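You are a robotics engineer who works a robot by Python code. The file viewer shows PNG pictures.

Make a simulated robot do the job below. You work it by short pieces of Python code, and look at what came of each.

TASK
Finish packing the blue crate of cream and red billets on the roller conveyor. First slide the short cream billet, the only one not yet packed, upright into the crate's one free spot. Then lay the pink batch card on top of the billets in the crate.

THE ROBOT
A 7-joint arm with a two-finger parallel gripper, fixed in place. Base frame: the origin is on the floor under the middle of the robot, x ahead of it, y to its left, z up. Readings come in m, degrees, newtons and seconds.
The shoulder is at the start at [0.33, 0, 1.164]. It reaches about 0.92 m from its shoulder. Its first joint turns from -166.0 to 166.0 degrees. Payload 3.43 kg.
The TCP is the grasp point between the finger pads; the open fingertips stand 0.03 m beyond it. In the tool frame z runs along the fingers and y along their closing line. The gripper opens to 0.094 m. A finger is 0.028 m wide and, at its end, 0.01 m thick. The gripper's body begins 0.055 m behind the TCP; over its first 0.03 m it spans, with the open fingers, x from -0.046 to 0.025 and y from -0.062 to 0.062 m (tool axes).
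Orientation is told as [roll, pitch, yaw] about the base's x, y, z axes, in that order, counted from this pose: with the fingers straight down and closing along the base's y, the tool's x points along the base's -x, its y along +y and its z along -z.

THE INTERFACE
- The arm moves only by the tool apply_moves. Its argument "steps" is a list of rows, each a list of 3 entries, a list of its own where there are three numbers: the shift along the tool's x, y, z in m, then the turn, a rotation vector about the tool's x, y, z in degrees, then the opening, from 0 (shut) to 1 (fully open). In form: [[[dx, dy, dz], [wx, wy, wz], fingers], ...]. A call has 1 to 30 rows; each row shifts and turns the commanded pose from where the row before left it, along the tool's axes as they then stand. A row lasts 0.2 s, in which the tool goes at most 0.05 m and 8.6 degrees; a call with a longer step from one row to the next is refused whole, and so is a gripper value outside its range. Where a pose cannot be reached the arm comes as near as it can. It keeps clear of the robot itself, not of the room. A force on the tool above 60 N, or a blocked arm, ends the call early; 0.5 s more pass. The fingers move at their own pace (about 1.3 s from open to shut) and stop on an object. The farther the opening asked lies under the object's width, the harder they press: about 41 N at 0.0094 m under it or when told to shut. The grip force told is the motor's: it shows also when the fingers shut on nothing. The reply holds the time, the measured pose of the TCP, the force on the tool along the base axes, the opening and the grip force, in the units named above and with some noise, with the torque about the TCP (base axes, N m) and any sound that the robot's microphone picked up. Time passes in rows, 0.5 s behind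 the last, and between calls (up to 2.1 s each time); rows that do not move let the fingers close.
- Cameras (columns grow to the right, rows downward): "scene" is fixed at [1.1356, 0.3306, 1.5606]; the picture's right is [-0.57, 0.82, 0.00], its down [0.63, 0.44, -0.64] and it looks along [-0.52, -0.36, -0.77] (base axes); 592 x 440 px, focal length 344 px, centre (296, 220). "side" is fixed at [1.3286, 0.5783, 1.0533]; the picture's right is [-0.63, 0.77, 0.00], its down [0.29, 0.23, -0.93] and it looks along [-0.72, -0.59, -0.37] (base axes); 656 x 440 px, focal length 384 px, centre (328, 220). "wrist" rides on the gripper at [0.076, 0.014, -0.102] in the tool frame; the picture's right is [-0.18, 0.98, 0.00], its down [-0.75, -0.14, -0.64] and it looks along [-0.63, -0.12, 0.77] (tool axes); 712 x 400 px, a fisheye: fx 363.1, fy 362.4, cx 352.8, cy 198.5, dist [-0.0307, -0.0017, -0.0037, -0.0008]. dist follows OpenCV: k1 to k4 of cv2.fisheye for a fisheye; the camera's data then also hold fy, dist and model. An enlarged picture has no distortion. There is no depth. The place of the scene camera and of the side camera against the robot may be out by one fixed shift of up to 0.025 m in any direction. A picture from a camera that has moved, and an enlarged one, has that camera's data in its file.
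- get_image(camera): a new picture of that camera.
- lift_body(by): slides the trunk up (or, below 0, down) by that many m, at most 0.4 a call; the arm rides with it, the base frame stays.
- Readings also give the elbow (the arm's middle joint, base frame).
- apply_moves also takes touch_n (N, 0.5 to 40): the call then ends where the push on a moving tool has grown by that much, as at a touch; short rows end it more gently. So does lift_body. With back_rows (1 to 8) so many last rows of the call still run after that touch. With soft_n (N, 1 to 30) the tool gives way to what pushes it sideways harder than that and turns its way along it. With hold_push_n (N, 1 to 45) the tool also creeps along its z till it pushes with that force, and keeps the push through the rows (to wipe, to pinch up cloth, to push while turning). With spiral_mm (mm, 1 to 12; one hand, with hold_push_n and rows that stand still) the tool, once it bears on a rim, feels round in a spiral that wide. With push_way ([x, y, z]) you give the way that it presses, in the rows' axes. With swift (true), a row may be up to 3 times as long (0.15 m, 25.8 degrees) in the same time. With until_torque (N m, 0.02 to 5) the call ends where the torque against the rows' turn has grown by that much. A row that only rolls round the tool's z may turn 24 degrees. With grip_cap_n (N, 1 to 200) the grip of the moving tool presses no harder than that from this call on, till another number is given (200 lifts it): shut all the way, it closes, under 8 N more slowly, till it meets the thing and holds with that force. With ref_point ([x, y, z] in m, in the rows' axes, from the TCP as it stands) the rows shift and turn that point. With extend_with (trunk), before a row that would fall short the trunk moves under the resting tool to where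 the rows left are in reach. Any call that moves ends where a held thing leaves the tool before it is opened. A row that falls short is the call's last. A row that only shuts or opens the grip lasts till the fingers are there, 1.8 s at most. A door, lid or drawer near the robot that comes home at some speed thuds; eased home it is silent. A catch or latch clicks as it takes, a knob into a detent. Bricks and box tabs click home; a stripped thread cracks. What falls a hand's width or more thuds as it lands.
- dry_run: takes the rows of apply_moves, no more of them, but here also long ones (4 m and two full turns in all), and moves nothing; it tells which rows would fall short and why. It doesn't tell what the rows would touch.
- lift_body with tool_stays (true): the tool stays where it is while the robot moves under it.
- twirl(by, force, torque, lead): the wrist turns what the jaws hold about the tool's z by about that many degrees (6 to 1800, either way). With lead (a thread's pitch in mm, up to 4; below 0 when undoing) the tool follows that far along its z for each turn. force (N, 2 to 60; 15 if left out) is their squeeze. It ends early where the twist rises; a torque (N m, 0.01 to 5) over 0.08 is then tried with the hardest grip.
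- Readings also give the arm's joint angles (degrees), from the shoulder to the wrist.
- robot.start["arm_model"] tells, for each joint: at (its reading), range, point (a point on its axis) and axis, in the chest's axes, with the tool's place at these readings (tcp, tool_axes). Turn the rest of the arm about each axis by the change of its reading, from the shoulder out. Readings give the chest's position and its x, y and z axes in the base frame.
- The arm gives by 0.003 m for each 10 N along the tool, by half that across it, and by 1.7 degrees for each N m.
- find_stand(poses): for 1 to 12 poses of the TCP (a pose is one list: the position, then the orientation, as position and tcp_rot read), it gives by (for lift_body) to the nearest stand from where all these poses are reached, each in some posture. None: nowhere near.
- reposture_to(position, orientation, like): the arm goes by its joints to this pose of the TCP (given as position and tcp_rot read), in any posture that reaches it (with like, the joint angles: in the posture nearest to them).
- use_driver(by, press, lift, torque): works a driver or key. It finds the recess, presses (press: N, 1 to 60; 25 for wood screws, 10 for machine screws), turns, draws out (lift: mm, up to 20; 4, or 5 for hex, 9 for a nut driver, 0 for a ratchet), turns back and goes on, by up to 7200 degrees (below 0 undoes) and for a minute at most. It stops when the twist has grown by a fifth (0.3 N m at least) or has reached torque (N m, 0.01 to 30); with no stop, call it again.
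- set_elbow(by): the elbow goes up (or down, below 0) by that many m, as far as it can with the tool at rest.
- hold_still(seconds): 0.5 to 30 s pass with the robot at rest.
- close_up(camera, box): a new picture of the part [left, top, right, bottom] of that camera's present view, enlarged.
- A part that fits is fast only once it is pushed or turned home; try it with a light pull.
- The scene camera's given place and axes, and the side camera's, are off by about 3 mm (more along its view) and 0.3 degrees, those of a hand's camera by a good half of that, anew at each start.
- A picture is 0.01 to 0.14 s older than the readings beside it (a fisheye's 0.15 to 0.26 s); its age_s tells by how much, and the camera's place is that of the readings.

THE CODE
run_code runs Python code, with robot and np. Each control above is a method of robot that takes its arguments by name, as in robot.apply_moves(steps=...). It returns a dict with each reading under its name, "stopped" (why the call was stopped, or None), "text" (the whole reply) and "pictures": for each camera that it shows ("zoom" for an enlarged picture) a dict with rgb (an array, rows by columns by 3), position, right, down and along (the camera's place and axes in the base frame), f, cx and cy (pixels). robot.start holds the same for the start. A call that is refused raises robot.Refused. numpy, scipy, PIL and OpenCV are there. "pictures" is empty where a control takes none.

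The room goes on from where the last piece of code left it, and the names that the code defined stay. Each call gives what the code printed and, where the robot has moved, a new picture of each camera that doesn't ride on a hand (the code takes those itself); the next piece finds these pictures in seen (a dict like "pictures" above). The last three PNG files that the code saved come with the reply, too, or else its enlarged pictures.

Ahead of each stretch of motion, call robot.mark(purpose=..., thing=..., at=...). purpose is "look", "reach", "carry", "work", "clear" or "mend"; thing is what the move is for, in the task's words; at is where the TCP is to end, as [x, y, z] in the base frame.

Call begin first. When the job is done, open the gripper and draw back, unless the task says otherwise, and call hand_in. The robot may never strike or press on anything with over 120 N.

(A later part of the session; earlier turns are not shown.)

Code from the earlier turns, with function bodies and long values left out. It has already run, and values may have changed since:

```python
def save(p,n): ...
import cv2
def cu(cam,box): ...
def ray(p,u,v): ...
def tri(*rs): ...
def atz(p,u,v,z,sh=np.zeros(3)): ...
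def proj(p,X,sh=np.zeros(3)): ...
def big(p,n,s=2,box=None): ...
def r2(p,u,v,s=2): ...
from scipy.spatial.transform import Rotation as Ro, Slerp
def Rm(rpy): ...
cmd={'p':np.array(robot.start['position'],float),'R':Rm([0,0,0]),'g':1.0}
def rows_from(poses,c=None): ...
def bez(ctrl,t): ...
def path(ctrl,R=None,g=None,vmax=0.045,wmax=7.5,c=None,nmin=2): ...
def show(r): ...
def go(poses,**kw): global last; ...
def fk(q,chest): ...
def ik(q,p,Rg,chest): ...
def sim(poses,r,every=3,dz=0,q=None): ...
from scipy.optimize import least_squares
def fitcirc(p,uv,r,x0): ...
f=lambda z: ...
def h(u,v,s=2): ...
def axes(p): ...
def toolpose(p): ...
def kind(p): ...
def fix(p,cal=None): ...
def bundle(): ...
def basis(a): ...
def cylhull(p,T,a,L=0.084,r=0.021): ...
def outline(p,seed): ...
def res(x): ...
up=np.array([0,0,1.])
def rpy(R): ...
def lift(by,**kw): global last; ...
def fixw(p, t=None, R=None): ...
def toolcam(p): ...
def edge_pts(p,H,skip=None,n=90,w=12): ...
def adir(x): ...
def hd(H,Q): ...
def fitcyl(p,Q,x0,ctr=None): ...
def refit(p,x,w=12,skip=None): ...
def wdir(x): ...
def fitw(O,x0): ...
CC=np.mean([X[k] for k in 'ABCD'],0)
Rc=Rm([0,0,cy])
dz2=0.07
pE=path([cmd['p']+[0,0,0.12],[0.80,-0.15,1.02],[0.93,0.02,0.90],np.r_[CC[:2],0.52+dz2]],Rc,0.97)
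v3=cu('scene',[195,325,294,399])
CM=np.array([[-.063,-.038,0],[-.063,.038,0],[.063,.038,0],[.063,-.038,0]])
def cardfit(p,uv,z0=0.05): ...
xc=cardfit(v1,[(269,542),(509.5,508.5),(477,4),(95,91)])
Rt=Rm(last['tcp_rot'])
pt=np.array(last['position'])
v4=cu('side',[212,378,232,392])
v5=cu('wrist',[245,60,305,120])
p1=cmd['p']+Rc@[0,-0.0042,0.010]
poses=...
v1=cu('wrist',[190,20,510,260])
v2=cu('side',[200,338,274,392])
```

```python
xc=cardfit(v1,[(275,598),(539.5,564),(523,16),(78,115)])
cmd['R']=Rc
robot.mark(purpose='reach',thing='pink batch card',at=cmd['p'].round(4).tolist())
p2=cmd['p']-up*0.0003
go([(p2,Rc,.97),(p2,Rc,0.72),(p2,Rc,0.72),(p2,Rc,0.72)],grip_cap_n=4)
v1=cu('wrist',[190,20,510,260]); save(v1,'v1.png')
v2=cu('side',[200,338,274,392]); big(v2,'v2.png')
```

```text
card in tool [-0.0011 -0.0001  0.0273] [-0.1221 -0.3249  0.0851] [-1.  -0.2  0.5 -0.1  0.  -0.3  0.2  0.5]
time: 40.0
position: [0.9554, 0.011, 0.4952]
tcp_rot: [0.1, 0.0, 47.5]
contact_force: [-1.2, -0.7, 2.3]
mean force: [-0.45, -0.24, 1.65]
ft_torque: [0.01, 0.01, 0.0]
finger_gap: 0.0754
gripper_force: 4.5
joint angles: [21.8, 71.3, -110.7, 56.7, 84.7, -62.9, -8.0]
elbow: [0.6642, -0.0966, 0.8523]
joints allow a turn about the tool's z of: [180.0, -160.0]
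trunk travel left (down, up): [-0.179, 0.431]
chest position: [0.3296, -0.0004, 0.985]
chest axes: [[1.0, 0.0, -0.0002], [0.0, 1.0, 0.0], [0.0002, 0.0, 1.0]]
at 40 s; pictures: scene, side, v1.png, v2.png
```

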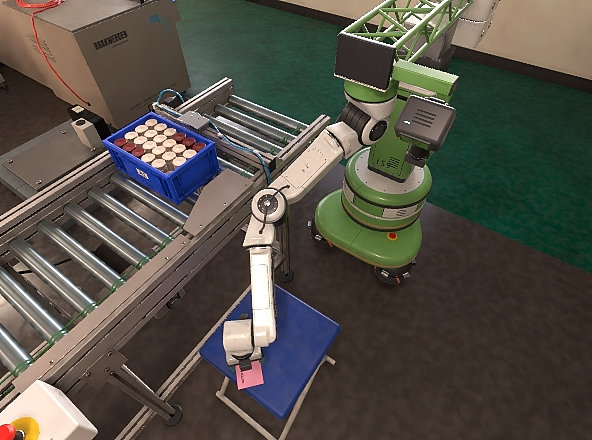

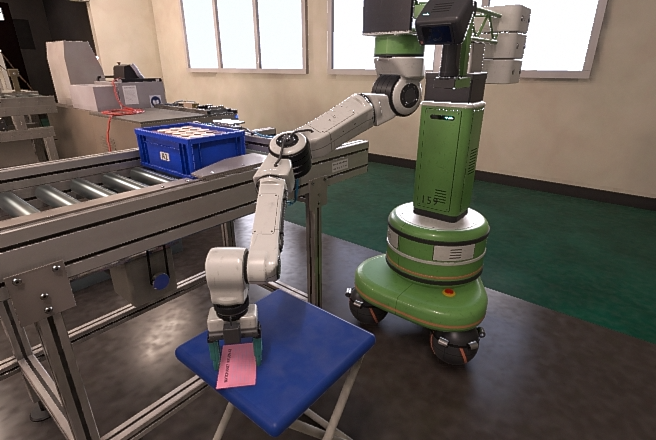

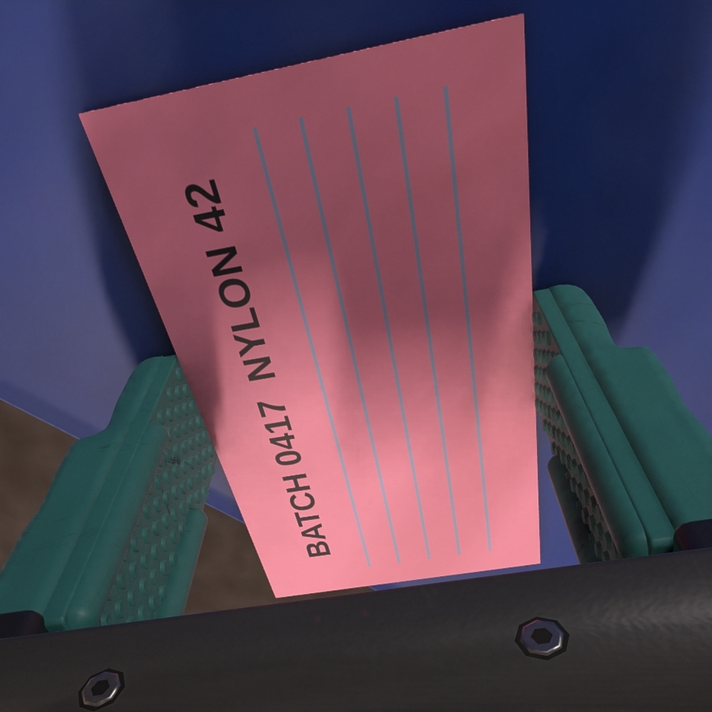

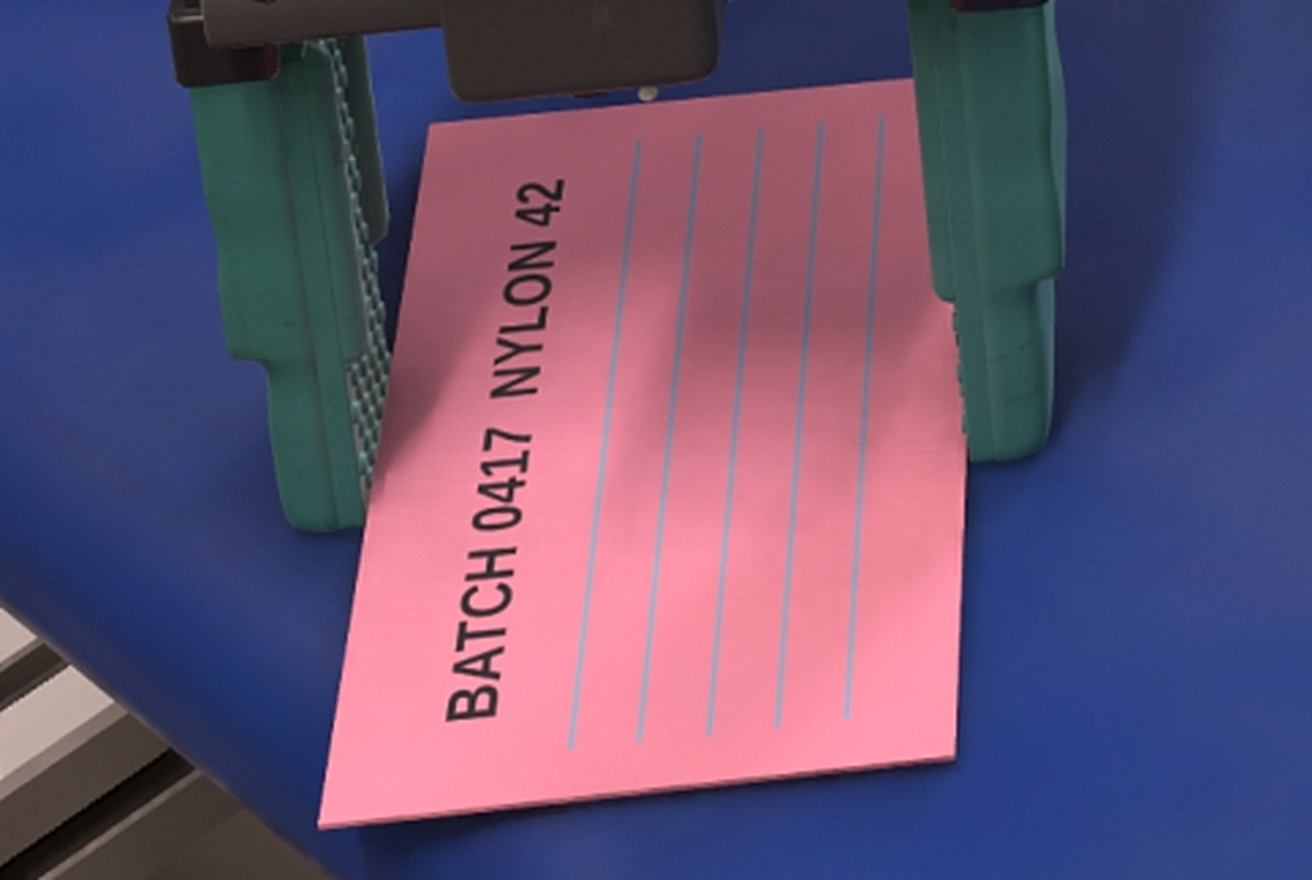

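```python
def corners(p,uv):
    from scipy.ndimage import map_coordinates
    im=p['rgb'].astype(np.float32);im=cv2.GaussianBlur(im[...,0],(0,0),0.8);uv=np.array(uv,float);L=[]
    for a,b in zip(uv,np.roll(uv,-1,0)):
        t=(b-a)/np.linalg.norm(b-a);n=np.array([t[1],-t[0]]);n*=np.sign(n@(a-uv.mean(0)));E=[]
        for s in np.linspace(.08,.92,40):
            ds=np.arange(-8,8,.1);Q=a+(b-a)*s+ds[:,None]*n;g=np.maximum(-np.gradient(map_coordinates(im,[Q[:,1],Q[:,0]],order=1,mode='nearest')),0)**3
            E.append((Q*g[:,None]).sum(0)/(g.sum()+1e-9))
        vx,vy,x,y=cv2.fitLine(np.array(E,np.float32),cv2.DIST_HUBER,0,.01,.01).ravel();L.append(np.cross([x,y,1],[x+vx*100,y+vy*100,1]))
    C=[np.cross(L[i-1],L[i]) for i in range(4)];return np.array([c[:2]/c[2] for c in C])
uv0=corners(v1,[(276,598),(540,563),(524,14),(79,113)]);xc0=cardfit(v1,uv0)
robot.mark(purpose='carry',thing='pink batch card',at=[0.655,-0.556,0.891])
go(path([cmd['p']+up*0.02],vmax=0.008))
v6=cu('wrist',[190,20,510,260]); save(v6,'v6.png')
v7=cu('side',[200,330,274,392]); save(v7,'v7.png')
uv1=corners(v6,uv0);cardfit(v6,uv1);print(uv1-uv0)
```

```text
card in tool [-0.0007  0.0001  0.0272] [-0.0041 -0.3494  0.0283] [-1.1 -0.1  0.9 -0.3 -0.   0.1  0.1  0.1]
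time: 41.3
position: [0.9555, 0.0111, 0.5137]
tcp_rot: [0.1, 0.1, 47.5]
contact_force: [-0.7, -0.8, -0.4]
ft_torque: [-0.03, -0.02, -0.02]
finger_gap: 0.0755
gripper_force: 5.3
joint angles: [23.6, 73.2, -110.1, 60.8, 84.2, -64.7, -6.2]
elbow: [0.6654, -0.112, 0.8665]
joints allow a turn about the tool's z of: [180.0, -160.0]
trunk travel left (down, up): [-0.179, 0.431]
chest position: [0.3296, -0.0004, 0.9849]
chest axes: [[1.0, 0.0, -0.0002], [0.0, 1.0, 0.0], [0.0002, 0.0, 1.0]]
card in tool [-0.0007  0.0001  0.0272] [ 0.0174 -0.3914  0.0255] [-1.  -0.1  0.9 -0.3 -0.1  0.2  0.1  0.1]
[[-0.1032  0.0302]
 [ 0.0632 -0.0352]
 [-0.0785 -0.2147]
 [ 0.1462 -0.0632]]
at 41 s; pictures: scene, side, v6.png, v7.png
```

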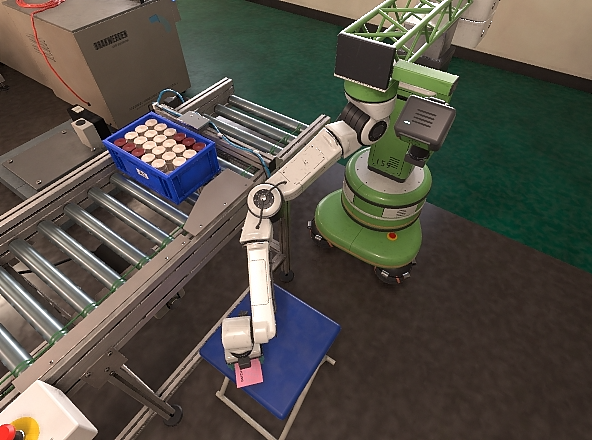

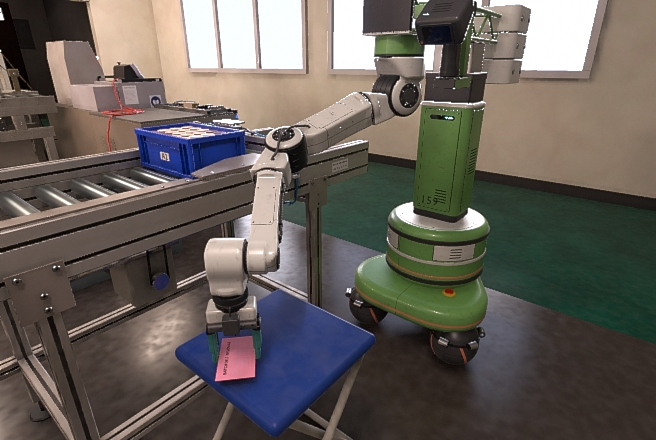

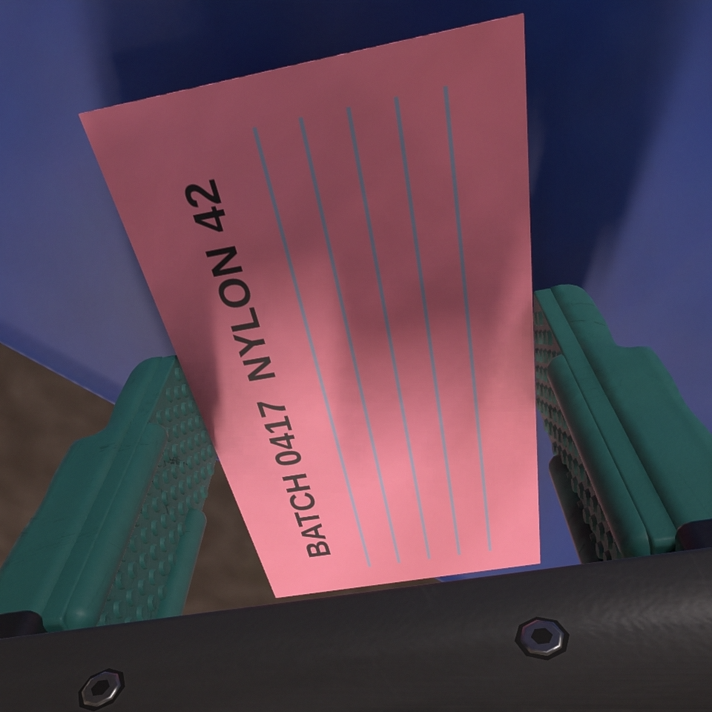

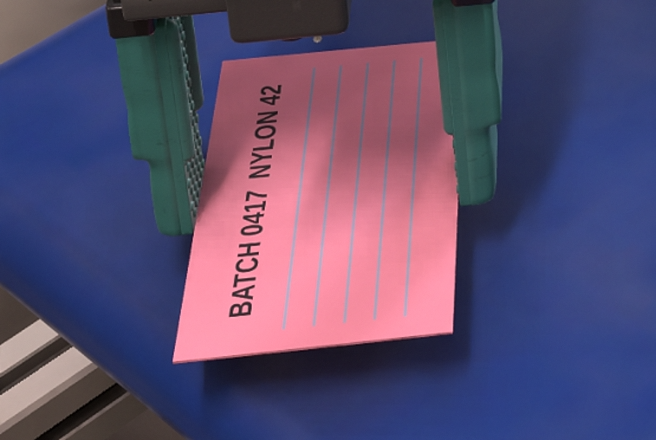

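```python
Rl=Rm([0,0,90]);pl=np.array([0.654,-0.557,0.915])
pF=path([cmd['p']+[0,0,0.30],[0.93,0.0,1.02],[0.75,-0.30,1.03],pl+[0.01,0.02,0.08],pl],Rl,vmax=0.04)
print(len(pF));q=sim(pF,last,every=2);sim([(pl-up*.027,Rl,1)],last,q=q)
print(robot.dry_run(steps=rows_from(pF))['text'])
```

```text
27
[0.9554 0.0105 0.528 ] [  24.   74. -110.   63.   84.  -65.   -6.] elbow [ 0.6662 -0.1142  0.8729] 0.0
[0.9544 0.0098 0.594 ] [  28.   81. -108.   72.   86.  -70.   -5.] elbow [ 0.6669 -0.1417  0.9134] 0.0
[0.9504 0.0055 0.6729] [  32.   88. -104.   80.   90.  -75.   -6.] elbow [ 0.6629 -0.1654  0.9609] 0.0
[ 0.9413 -0.0063  0.7506] [  36.   94. -100.   86.   95.  -81.   -8.] elbow [ 0.652  -0.1862  1.0066] 0.0
[ 0.9247 -0.0302  0.824 ] [ 41. 100. -95.  90. 100. -85. -12.] elbow [ 0.6314 -0.2097  1.049 ] 0.0
[ 0.8994 -0.0699  0.8873] [ 47. 105. -89.  94. 105. -90. -18.] elbow [ 0.599  -0.2382  1.0843] 0.0
[ 0.8671 -0.124   0.9348] [ 56. 109. -84.  96. 109. -93. -26.] elbow [ 0.5567 -0.2692  1.1083] 0.0
[ 0.8315 -0.1873  0.966 ] [ 65. 110. -80.  98. 112. -97. -35.] elbow [ 0.5097 -0.2978  1.1198] 0.0
[ 0.7951 -0.2552  0.9837] [ 73. 110. -77.  97. 112. -99. -46.] elbow [ 0.4642 -0.3206  1.1207] 0.0
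[ 0.7593 -0.3255  0.9906] [  80.  109.  -76.   95.  110. -102.  -59.] elbow [ 0.4251 -0.337   1.1141] 0.0
[ 0.7248 -0.3966  0.9879] [  85.  107.  -75.   90.  108. -104.  -72.] elbow [ 0.3961 -0.348   1.1028] 0.0
[ 0.6923 -0.4675  0.9749] [  88.  105.  -77.   82.  103. -105.  -87.] elbow [ 0.3799 -0.3553  1.0881] 0.0
[ 0.6635 -0.5345  0.9452] [  88.  102.  -79.   73.   98. -104. -102.] elbow [ 0.3776 -0.3608  1.0679] 0.0
[ 0.654 -0.557  0.915] [  88.   99.  -81.   70.   96. -101. -107.] elbow [ 0.3768 -0.3644  1.0509] 0.0
[ 0.654 -0.557  0.888] [  89.   97.  -82.   72.   94.  -99. -106.] elbow [ 0.372  -0.3674  1.0362] 0.0
every row is in reach
at 41 s; pictures: scene, side
```

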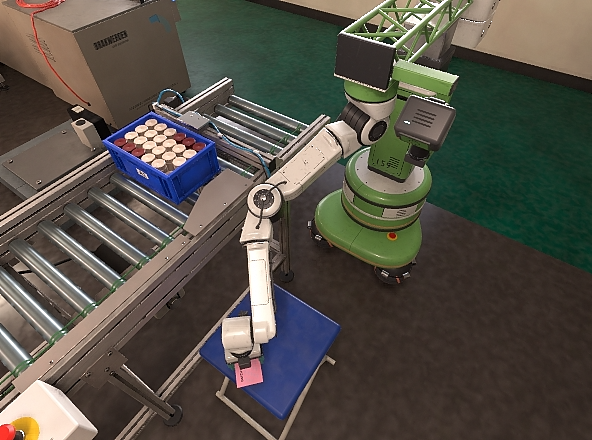

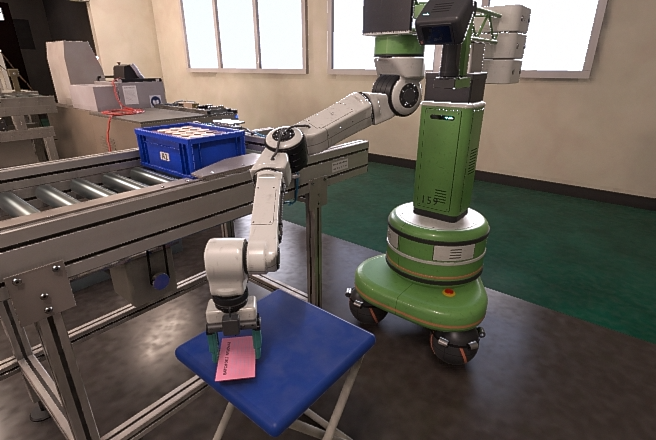

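```python
robot.mark(purpose='carry',thing='pink batch card',at=[0.654,-0.557,0.889])
go(pF)
v8=cu('wrist',[190,20,510,260]); save(v8,'v8.png')
v9=cu('scene',[100,108,225,205]); save(v9,'v9.png')
v10=cu('side',[134,95,244,169]); save(v10,'v10.png')
```

```text
time: 47.1
position: [0.654, -0.5575, 0.9118]
tcp_rot: [0.1, -0.2, 90.3]
contact_force: [0.2, -0.8, -0.9]
ft_torque: [-0.01, -0.01, 0.0]
finger_gap: 0.0755
gripper_force: 5.4
joint angles: [88.4, 99.2, -81.2, 69.8, 95.8, -101.5, -107.5]
elbow: [0.3766, -0.3632, 1.0514]
joints allow a turn about the tool's z of: [280.0, -60.0]
trunk travel left (down, up): [-0.179, 0.431]
chest position: [0.3295, -0.0005, 0.9854]
chest axes: [[1.0, 0.0, -0.0002], [0.0, 1.0, 0.0001], [0.0002, -0.0001, 1.0]]
at 47 s; pictures: scene, side, v8.png, v9.png, v10.png
```

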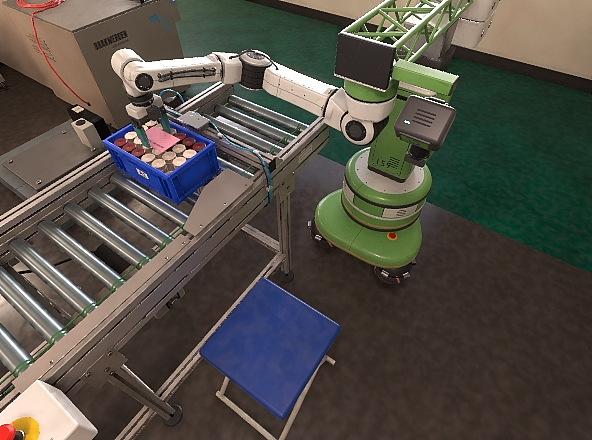

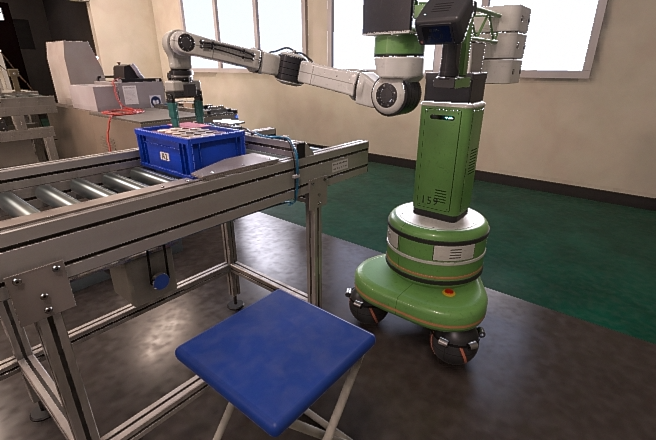

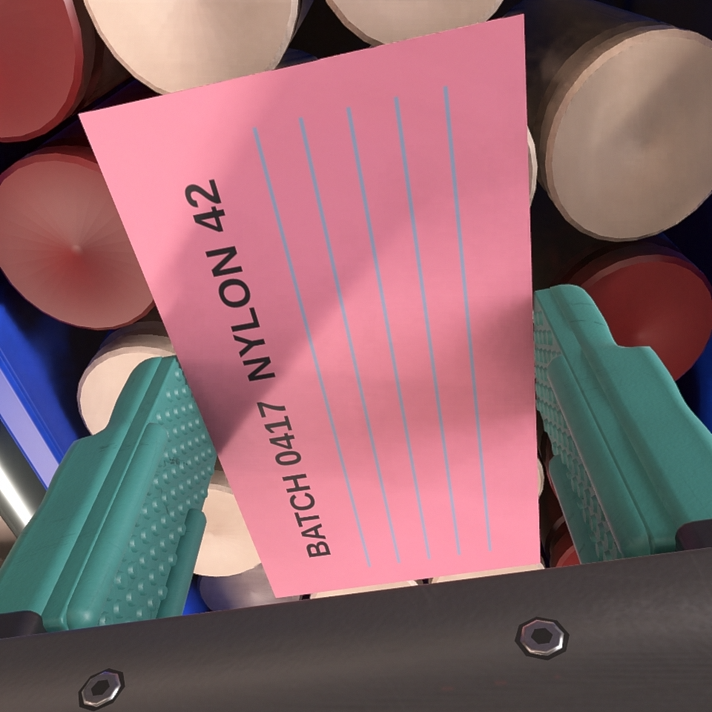

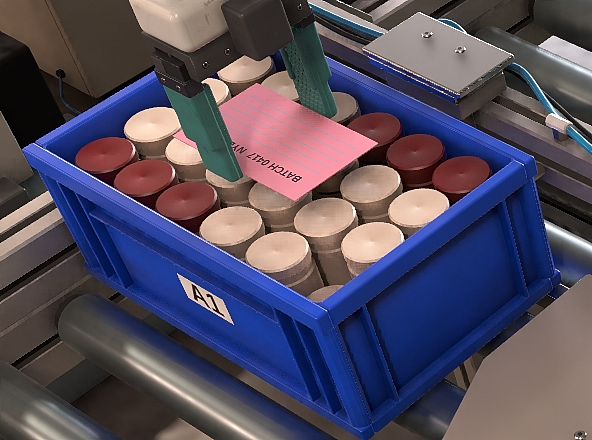

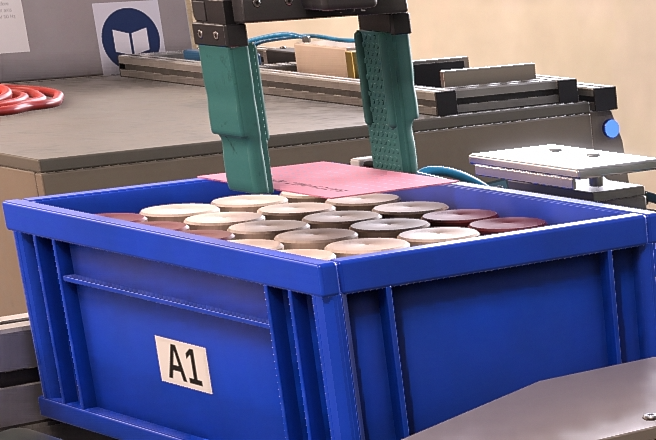

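```python
robot.mark(purpose='carry',thing='pink batch card',at=[0.654,-0.557,0.889])
p1=cmd['p'].copy()
go([(p1-up*d,Rl,.72) for d in (.005,.010,.015,.018,.020,.021,.022,.023,.024,.025)],touch_n=1.5)
v9=cu('scene',[100,108,225,205]); save(v9,'v9.png')
v10=cu('side',[134,95,244,169]); big(v10,'v10.png')
v8=cu('wrist',[190,20,510,260]); save(v8,'v8.png')
```

```text
time: 49.7
position: [0.6537, -0.5577, 0.8901]
tcp_rot: [0.1, -0.2, 90.2]
contact_force: [1.1, 0.2, 0.4]
ft_torque: [0.03, -0.04, 0.01]
finger_gap: 0.0755
gripper_force: 5.4
joint angles: [89.1, 97.1, -81.8, 71.5, 94.3, -100.1, -107.0]
elbow: [0.3734, -0.3672, 1.0355]
joints allow a turn about the tool's z of: [280.0, -60.0]
trunk travel left (down, up): [-0.18, 0.43]
chest position: [0.3295, -0.0005, 0.9854]
chest axes: [[1.0, 0.0, -0.0001], [0.0, 1.0, 0.0001], [0.0001, -0.0001, 1.0]]
stopped in row 10: the force on the tool changed by as much as was asked; the commanded pose now lies on the row's line, as far along as the tool got
at 50 s; pictures: scene, side, v9.png, v10.png, v8.png
```

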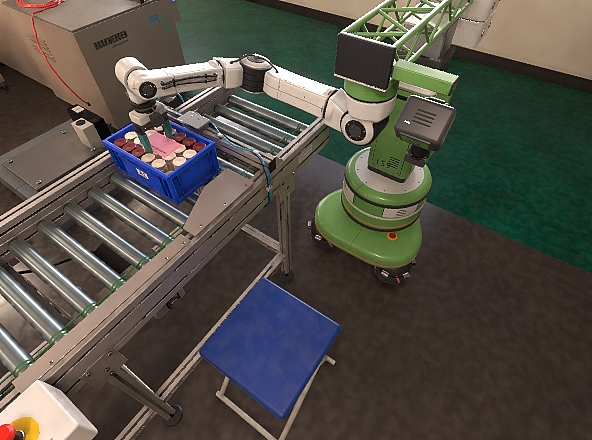

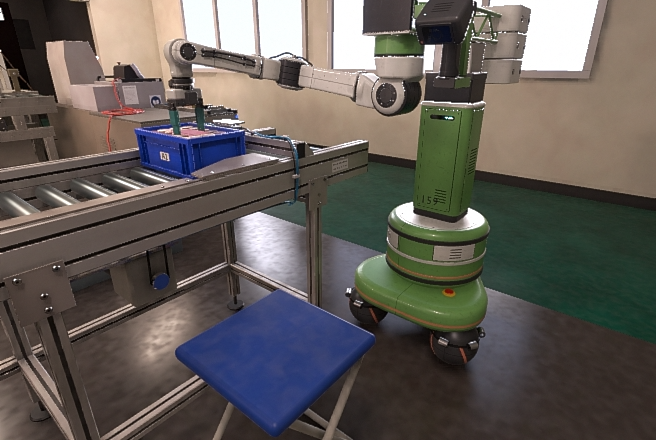

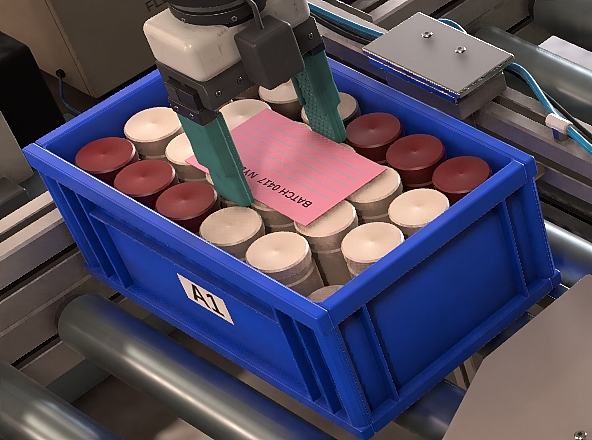

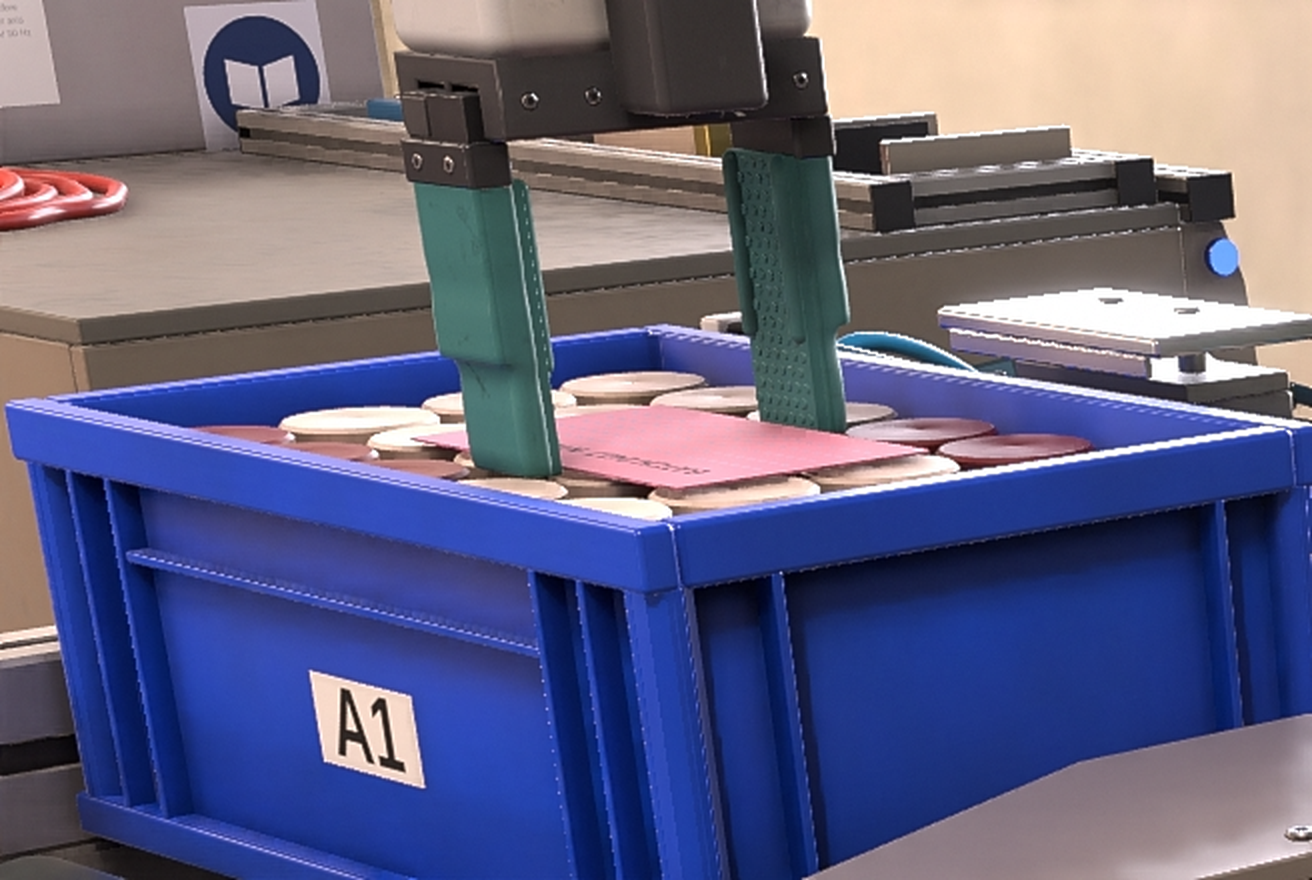

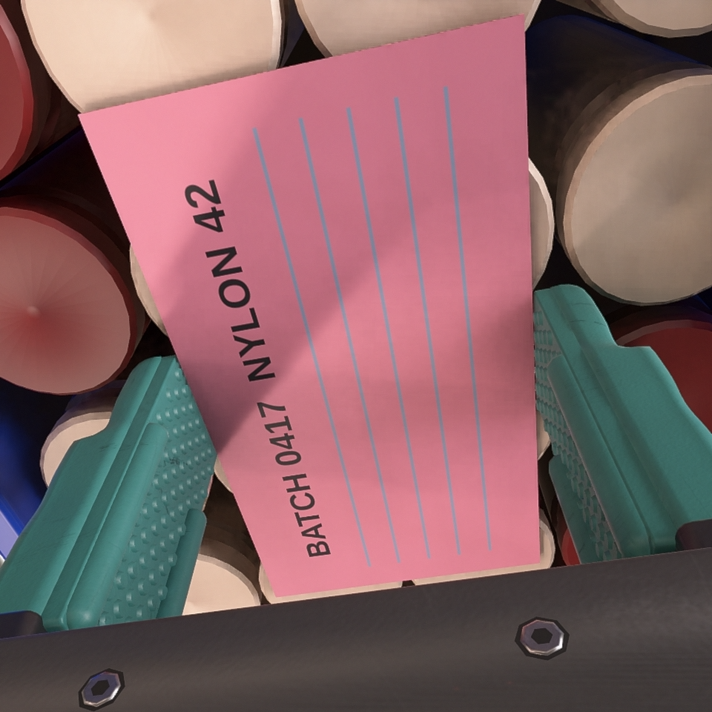

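```python
cmd['R']=Rl
p1=cmd['p']+up*0.0007;pend=p1+[0,0.05,0.15]
robot.mark(purpose='clear',thing='pink batch card',at=pend.round(4).tolist())
pG=[(p1,Rl,.72),(p1,Rl,1.0),(p1,Rl,1.0)]+path([p1+up*0.10,pend],c=dict(p=p1,R=Rl,g=1.0),vmax=0.035)
d=robot.dry_run(steps=rows_from(pG))['text'];print(d)
if 'every row' in d:
    go(pG[:2])
    if last['finger_gap']>0.083: go(pG[3:])
y1=cu('scene',[100,108,225,205]); big(y1,'y1.png')
y2=cu('side',[130,110,250,190]); save(y2,'y2.png')
y3=cu('wrist',[150,0,520,250]); save(y3,'y3.png')
```

```text
every row is in reach
time: 50.6
position: [0.6529, -0.5568, 0.8908]
tcp_rot: [0.1, -0.2, 90.2]
contact_force: [0.5, 0.4, 0.1]
ft_torque: [-0.05, 0.02, -0.03]
finger_gap: 0.0937
gripper_force: 0.0
joint angles: [89.0, 97.1, -81.7, 71.3, 94.3, -100.2, -107.0]
elbow: [0.3734, -0.3672, 1.0355]
joints allow a turn about the tool's z of: [280.0, -60.0]
trunk travel left (down, up): [-0.18, 0.43]
chest position: [0.3295, -0.0005, 0.9853]
chest axes: [[1.0, 0.0, -0.0001], [0.0, 1.0, 0.0001], [0.0001, -0.0001, 1.0]]
time: 52.4
position: [0.6532, -0.5081, 1.0412]
tcp_rot: [0.1, -0.1, 90.2]
contact_force: [-0.4, -0.2, 0.1]
ft_torque: [0.02, -0.02, 0.01]
finger_gap: 0.0937
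gripper_force: 0.0
joint angles: [88.5, 111.8, -76.9, 70.1, 107.2, -109.0, -103.2]
elbow: [0.3758, -0.3388, 1.13]
joints allow a turn about the tool's z of: [110.0, -70.0]
trunk travel left (down, up): [-0.18, 0.43]
chest position: [0.3296, -0.0006, 0.9846]
chest axes: [[1.0, -0.0001, -0.0002], [0.0001, 1.0, 0.0002], [0.0002, -0.0002, 1.0]]
at 52 s; pictures: scene, side, y1.png, y2.png, y3.png
```

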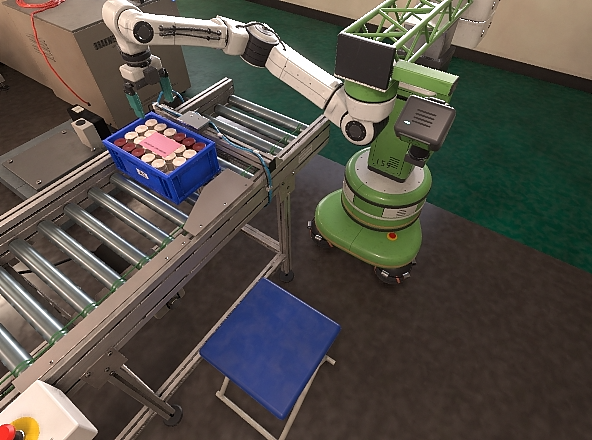

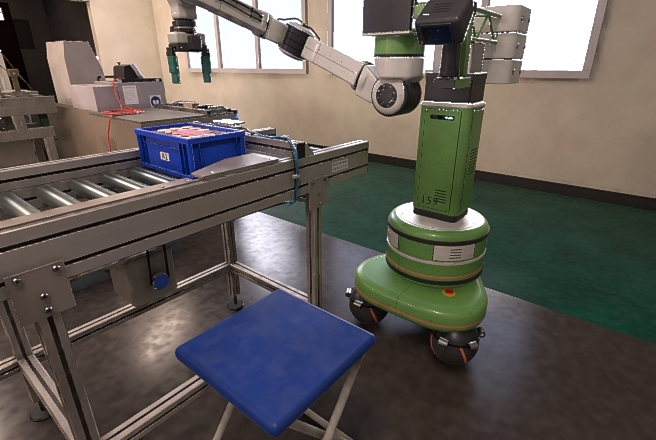

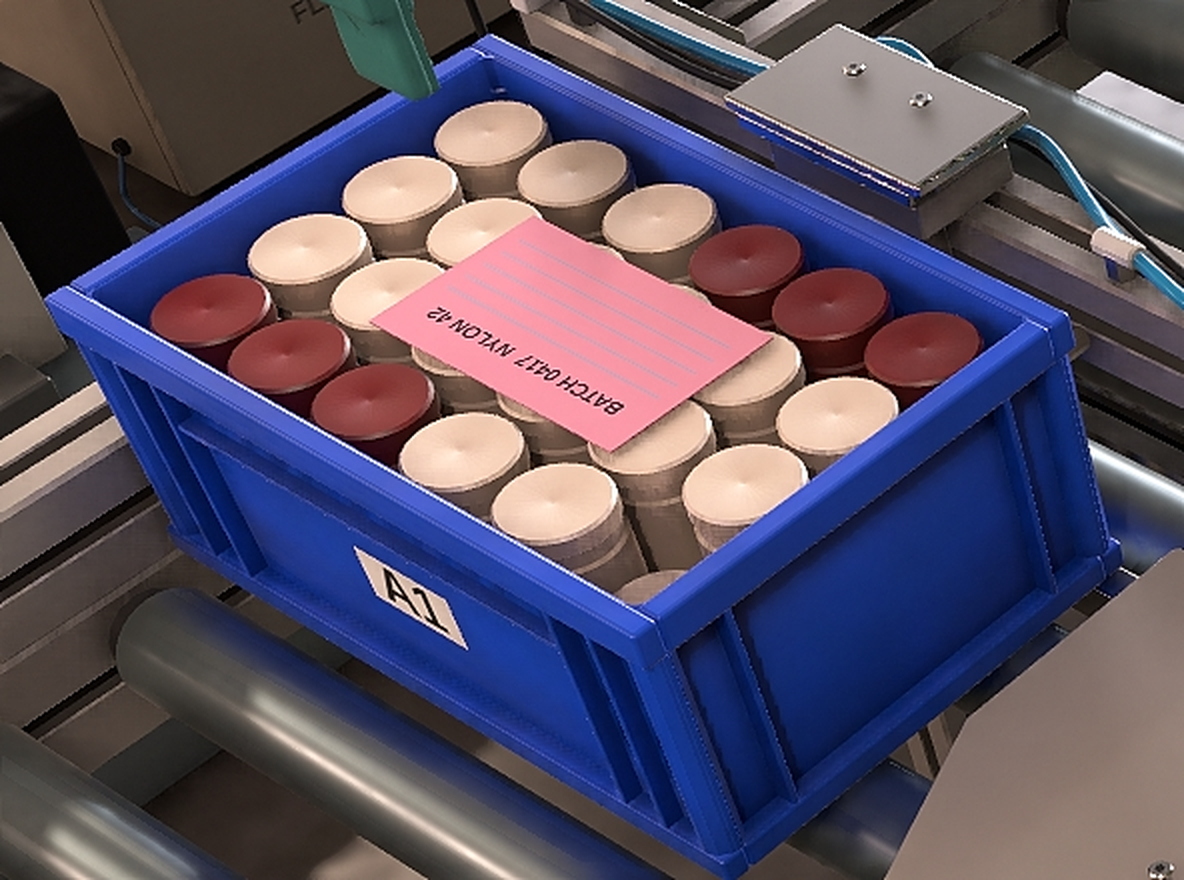

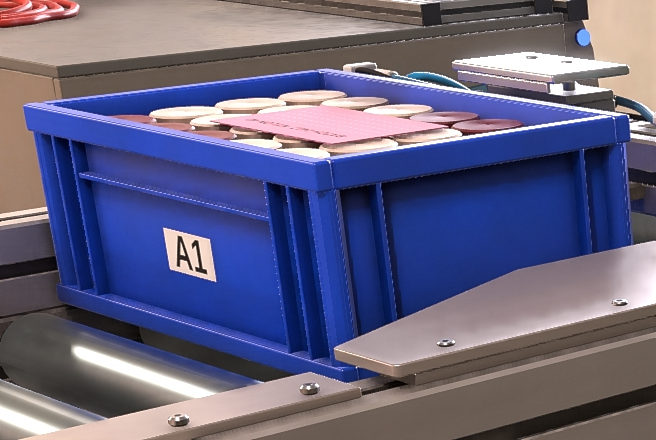

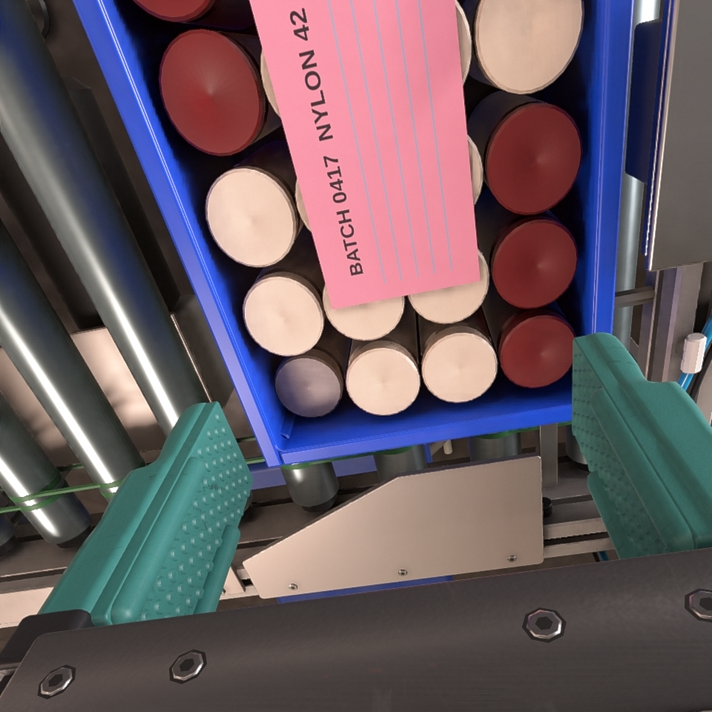

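Request:
hand_in()

```text
Handed in.
```

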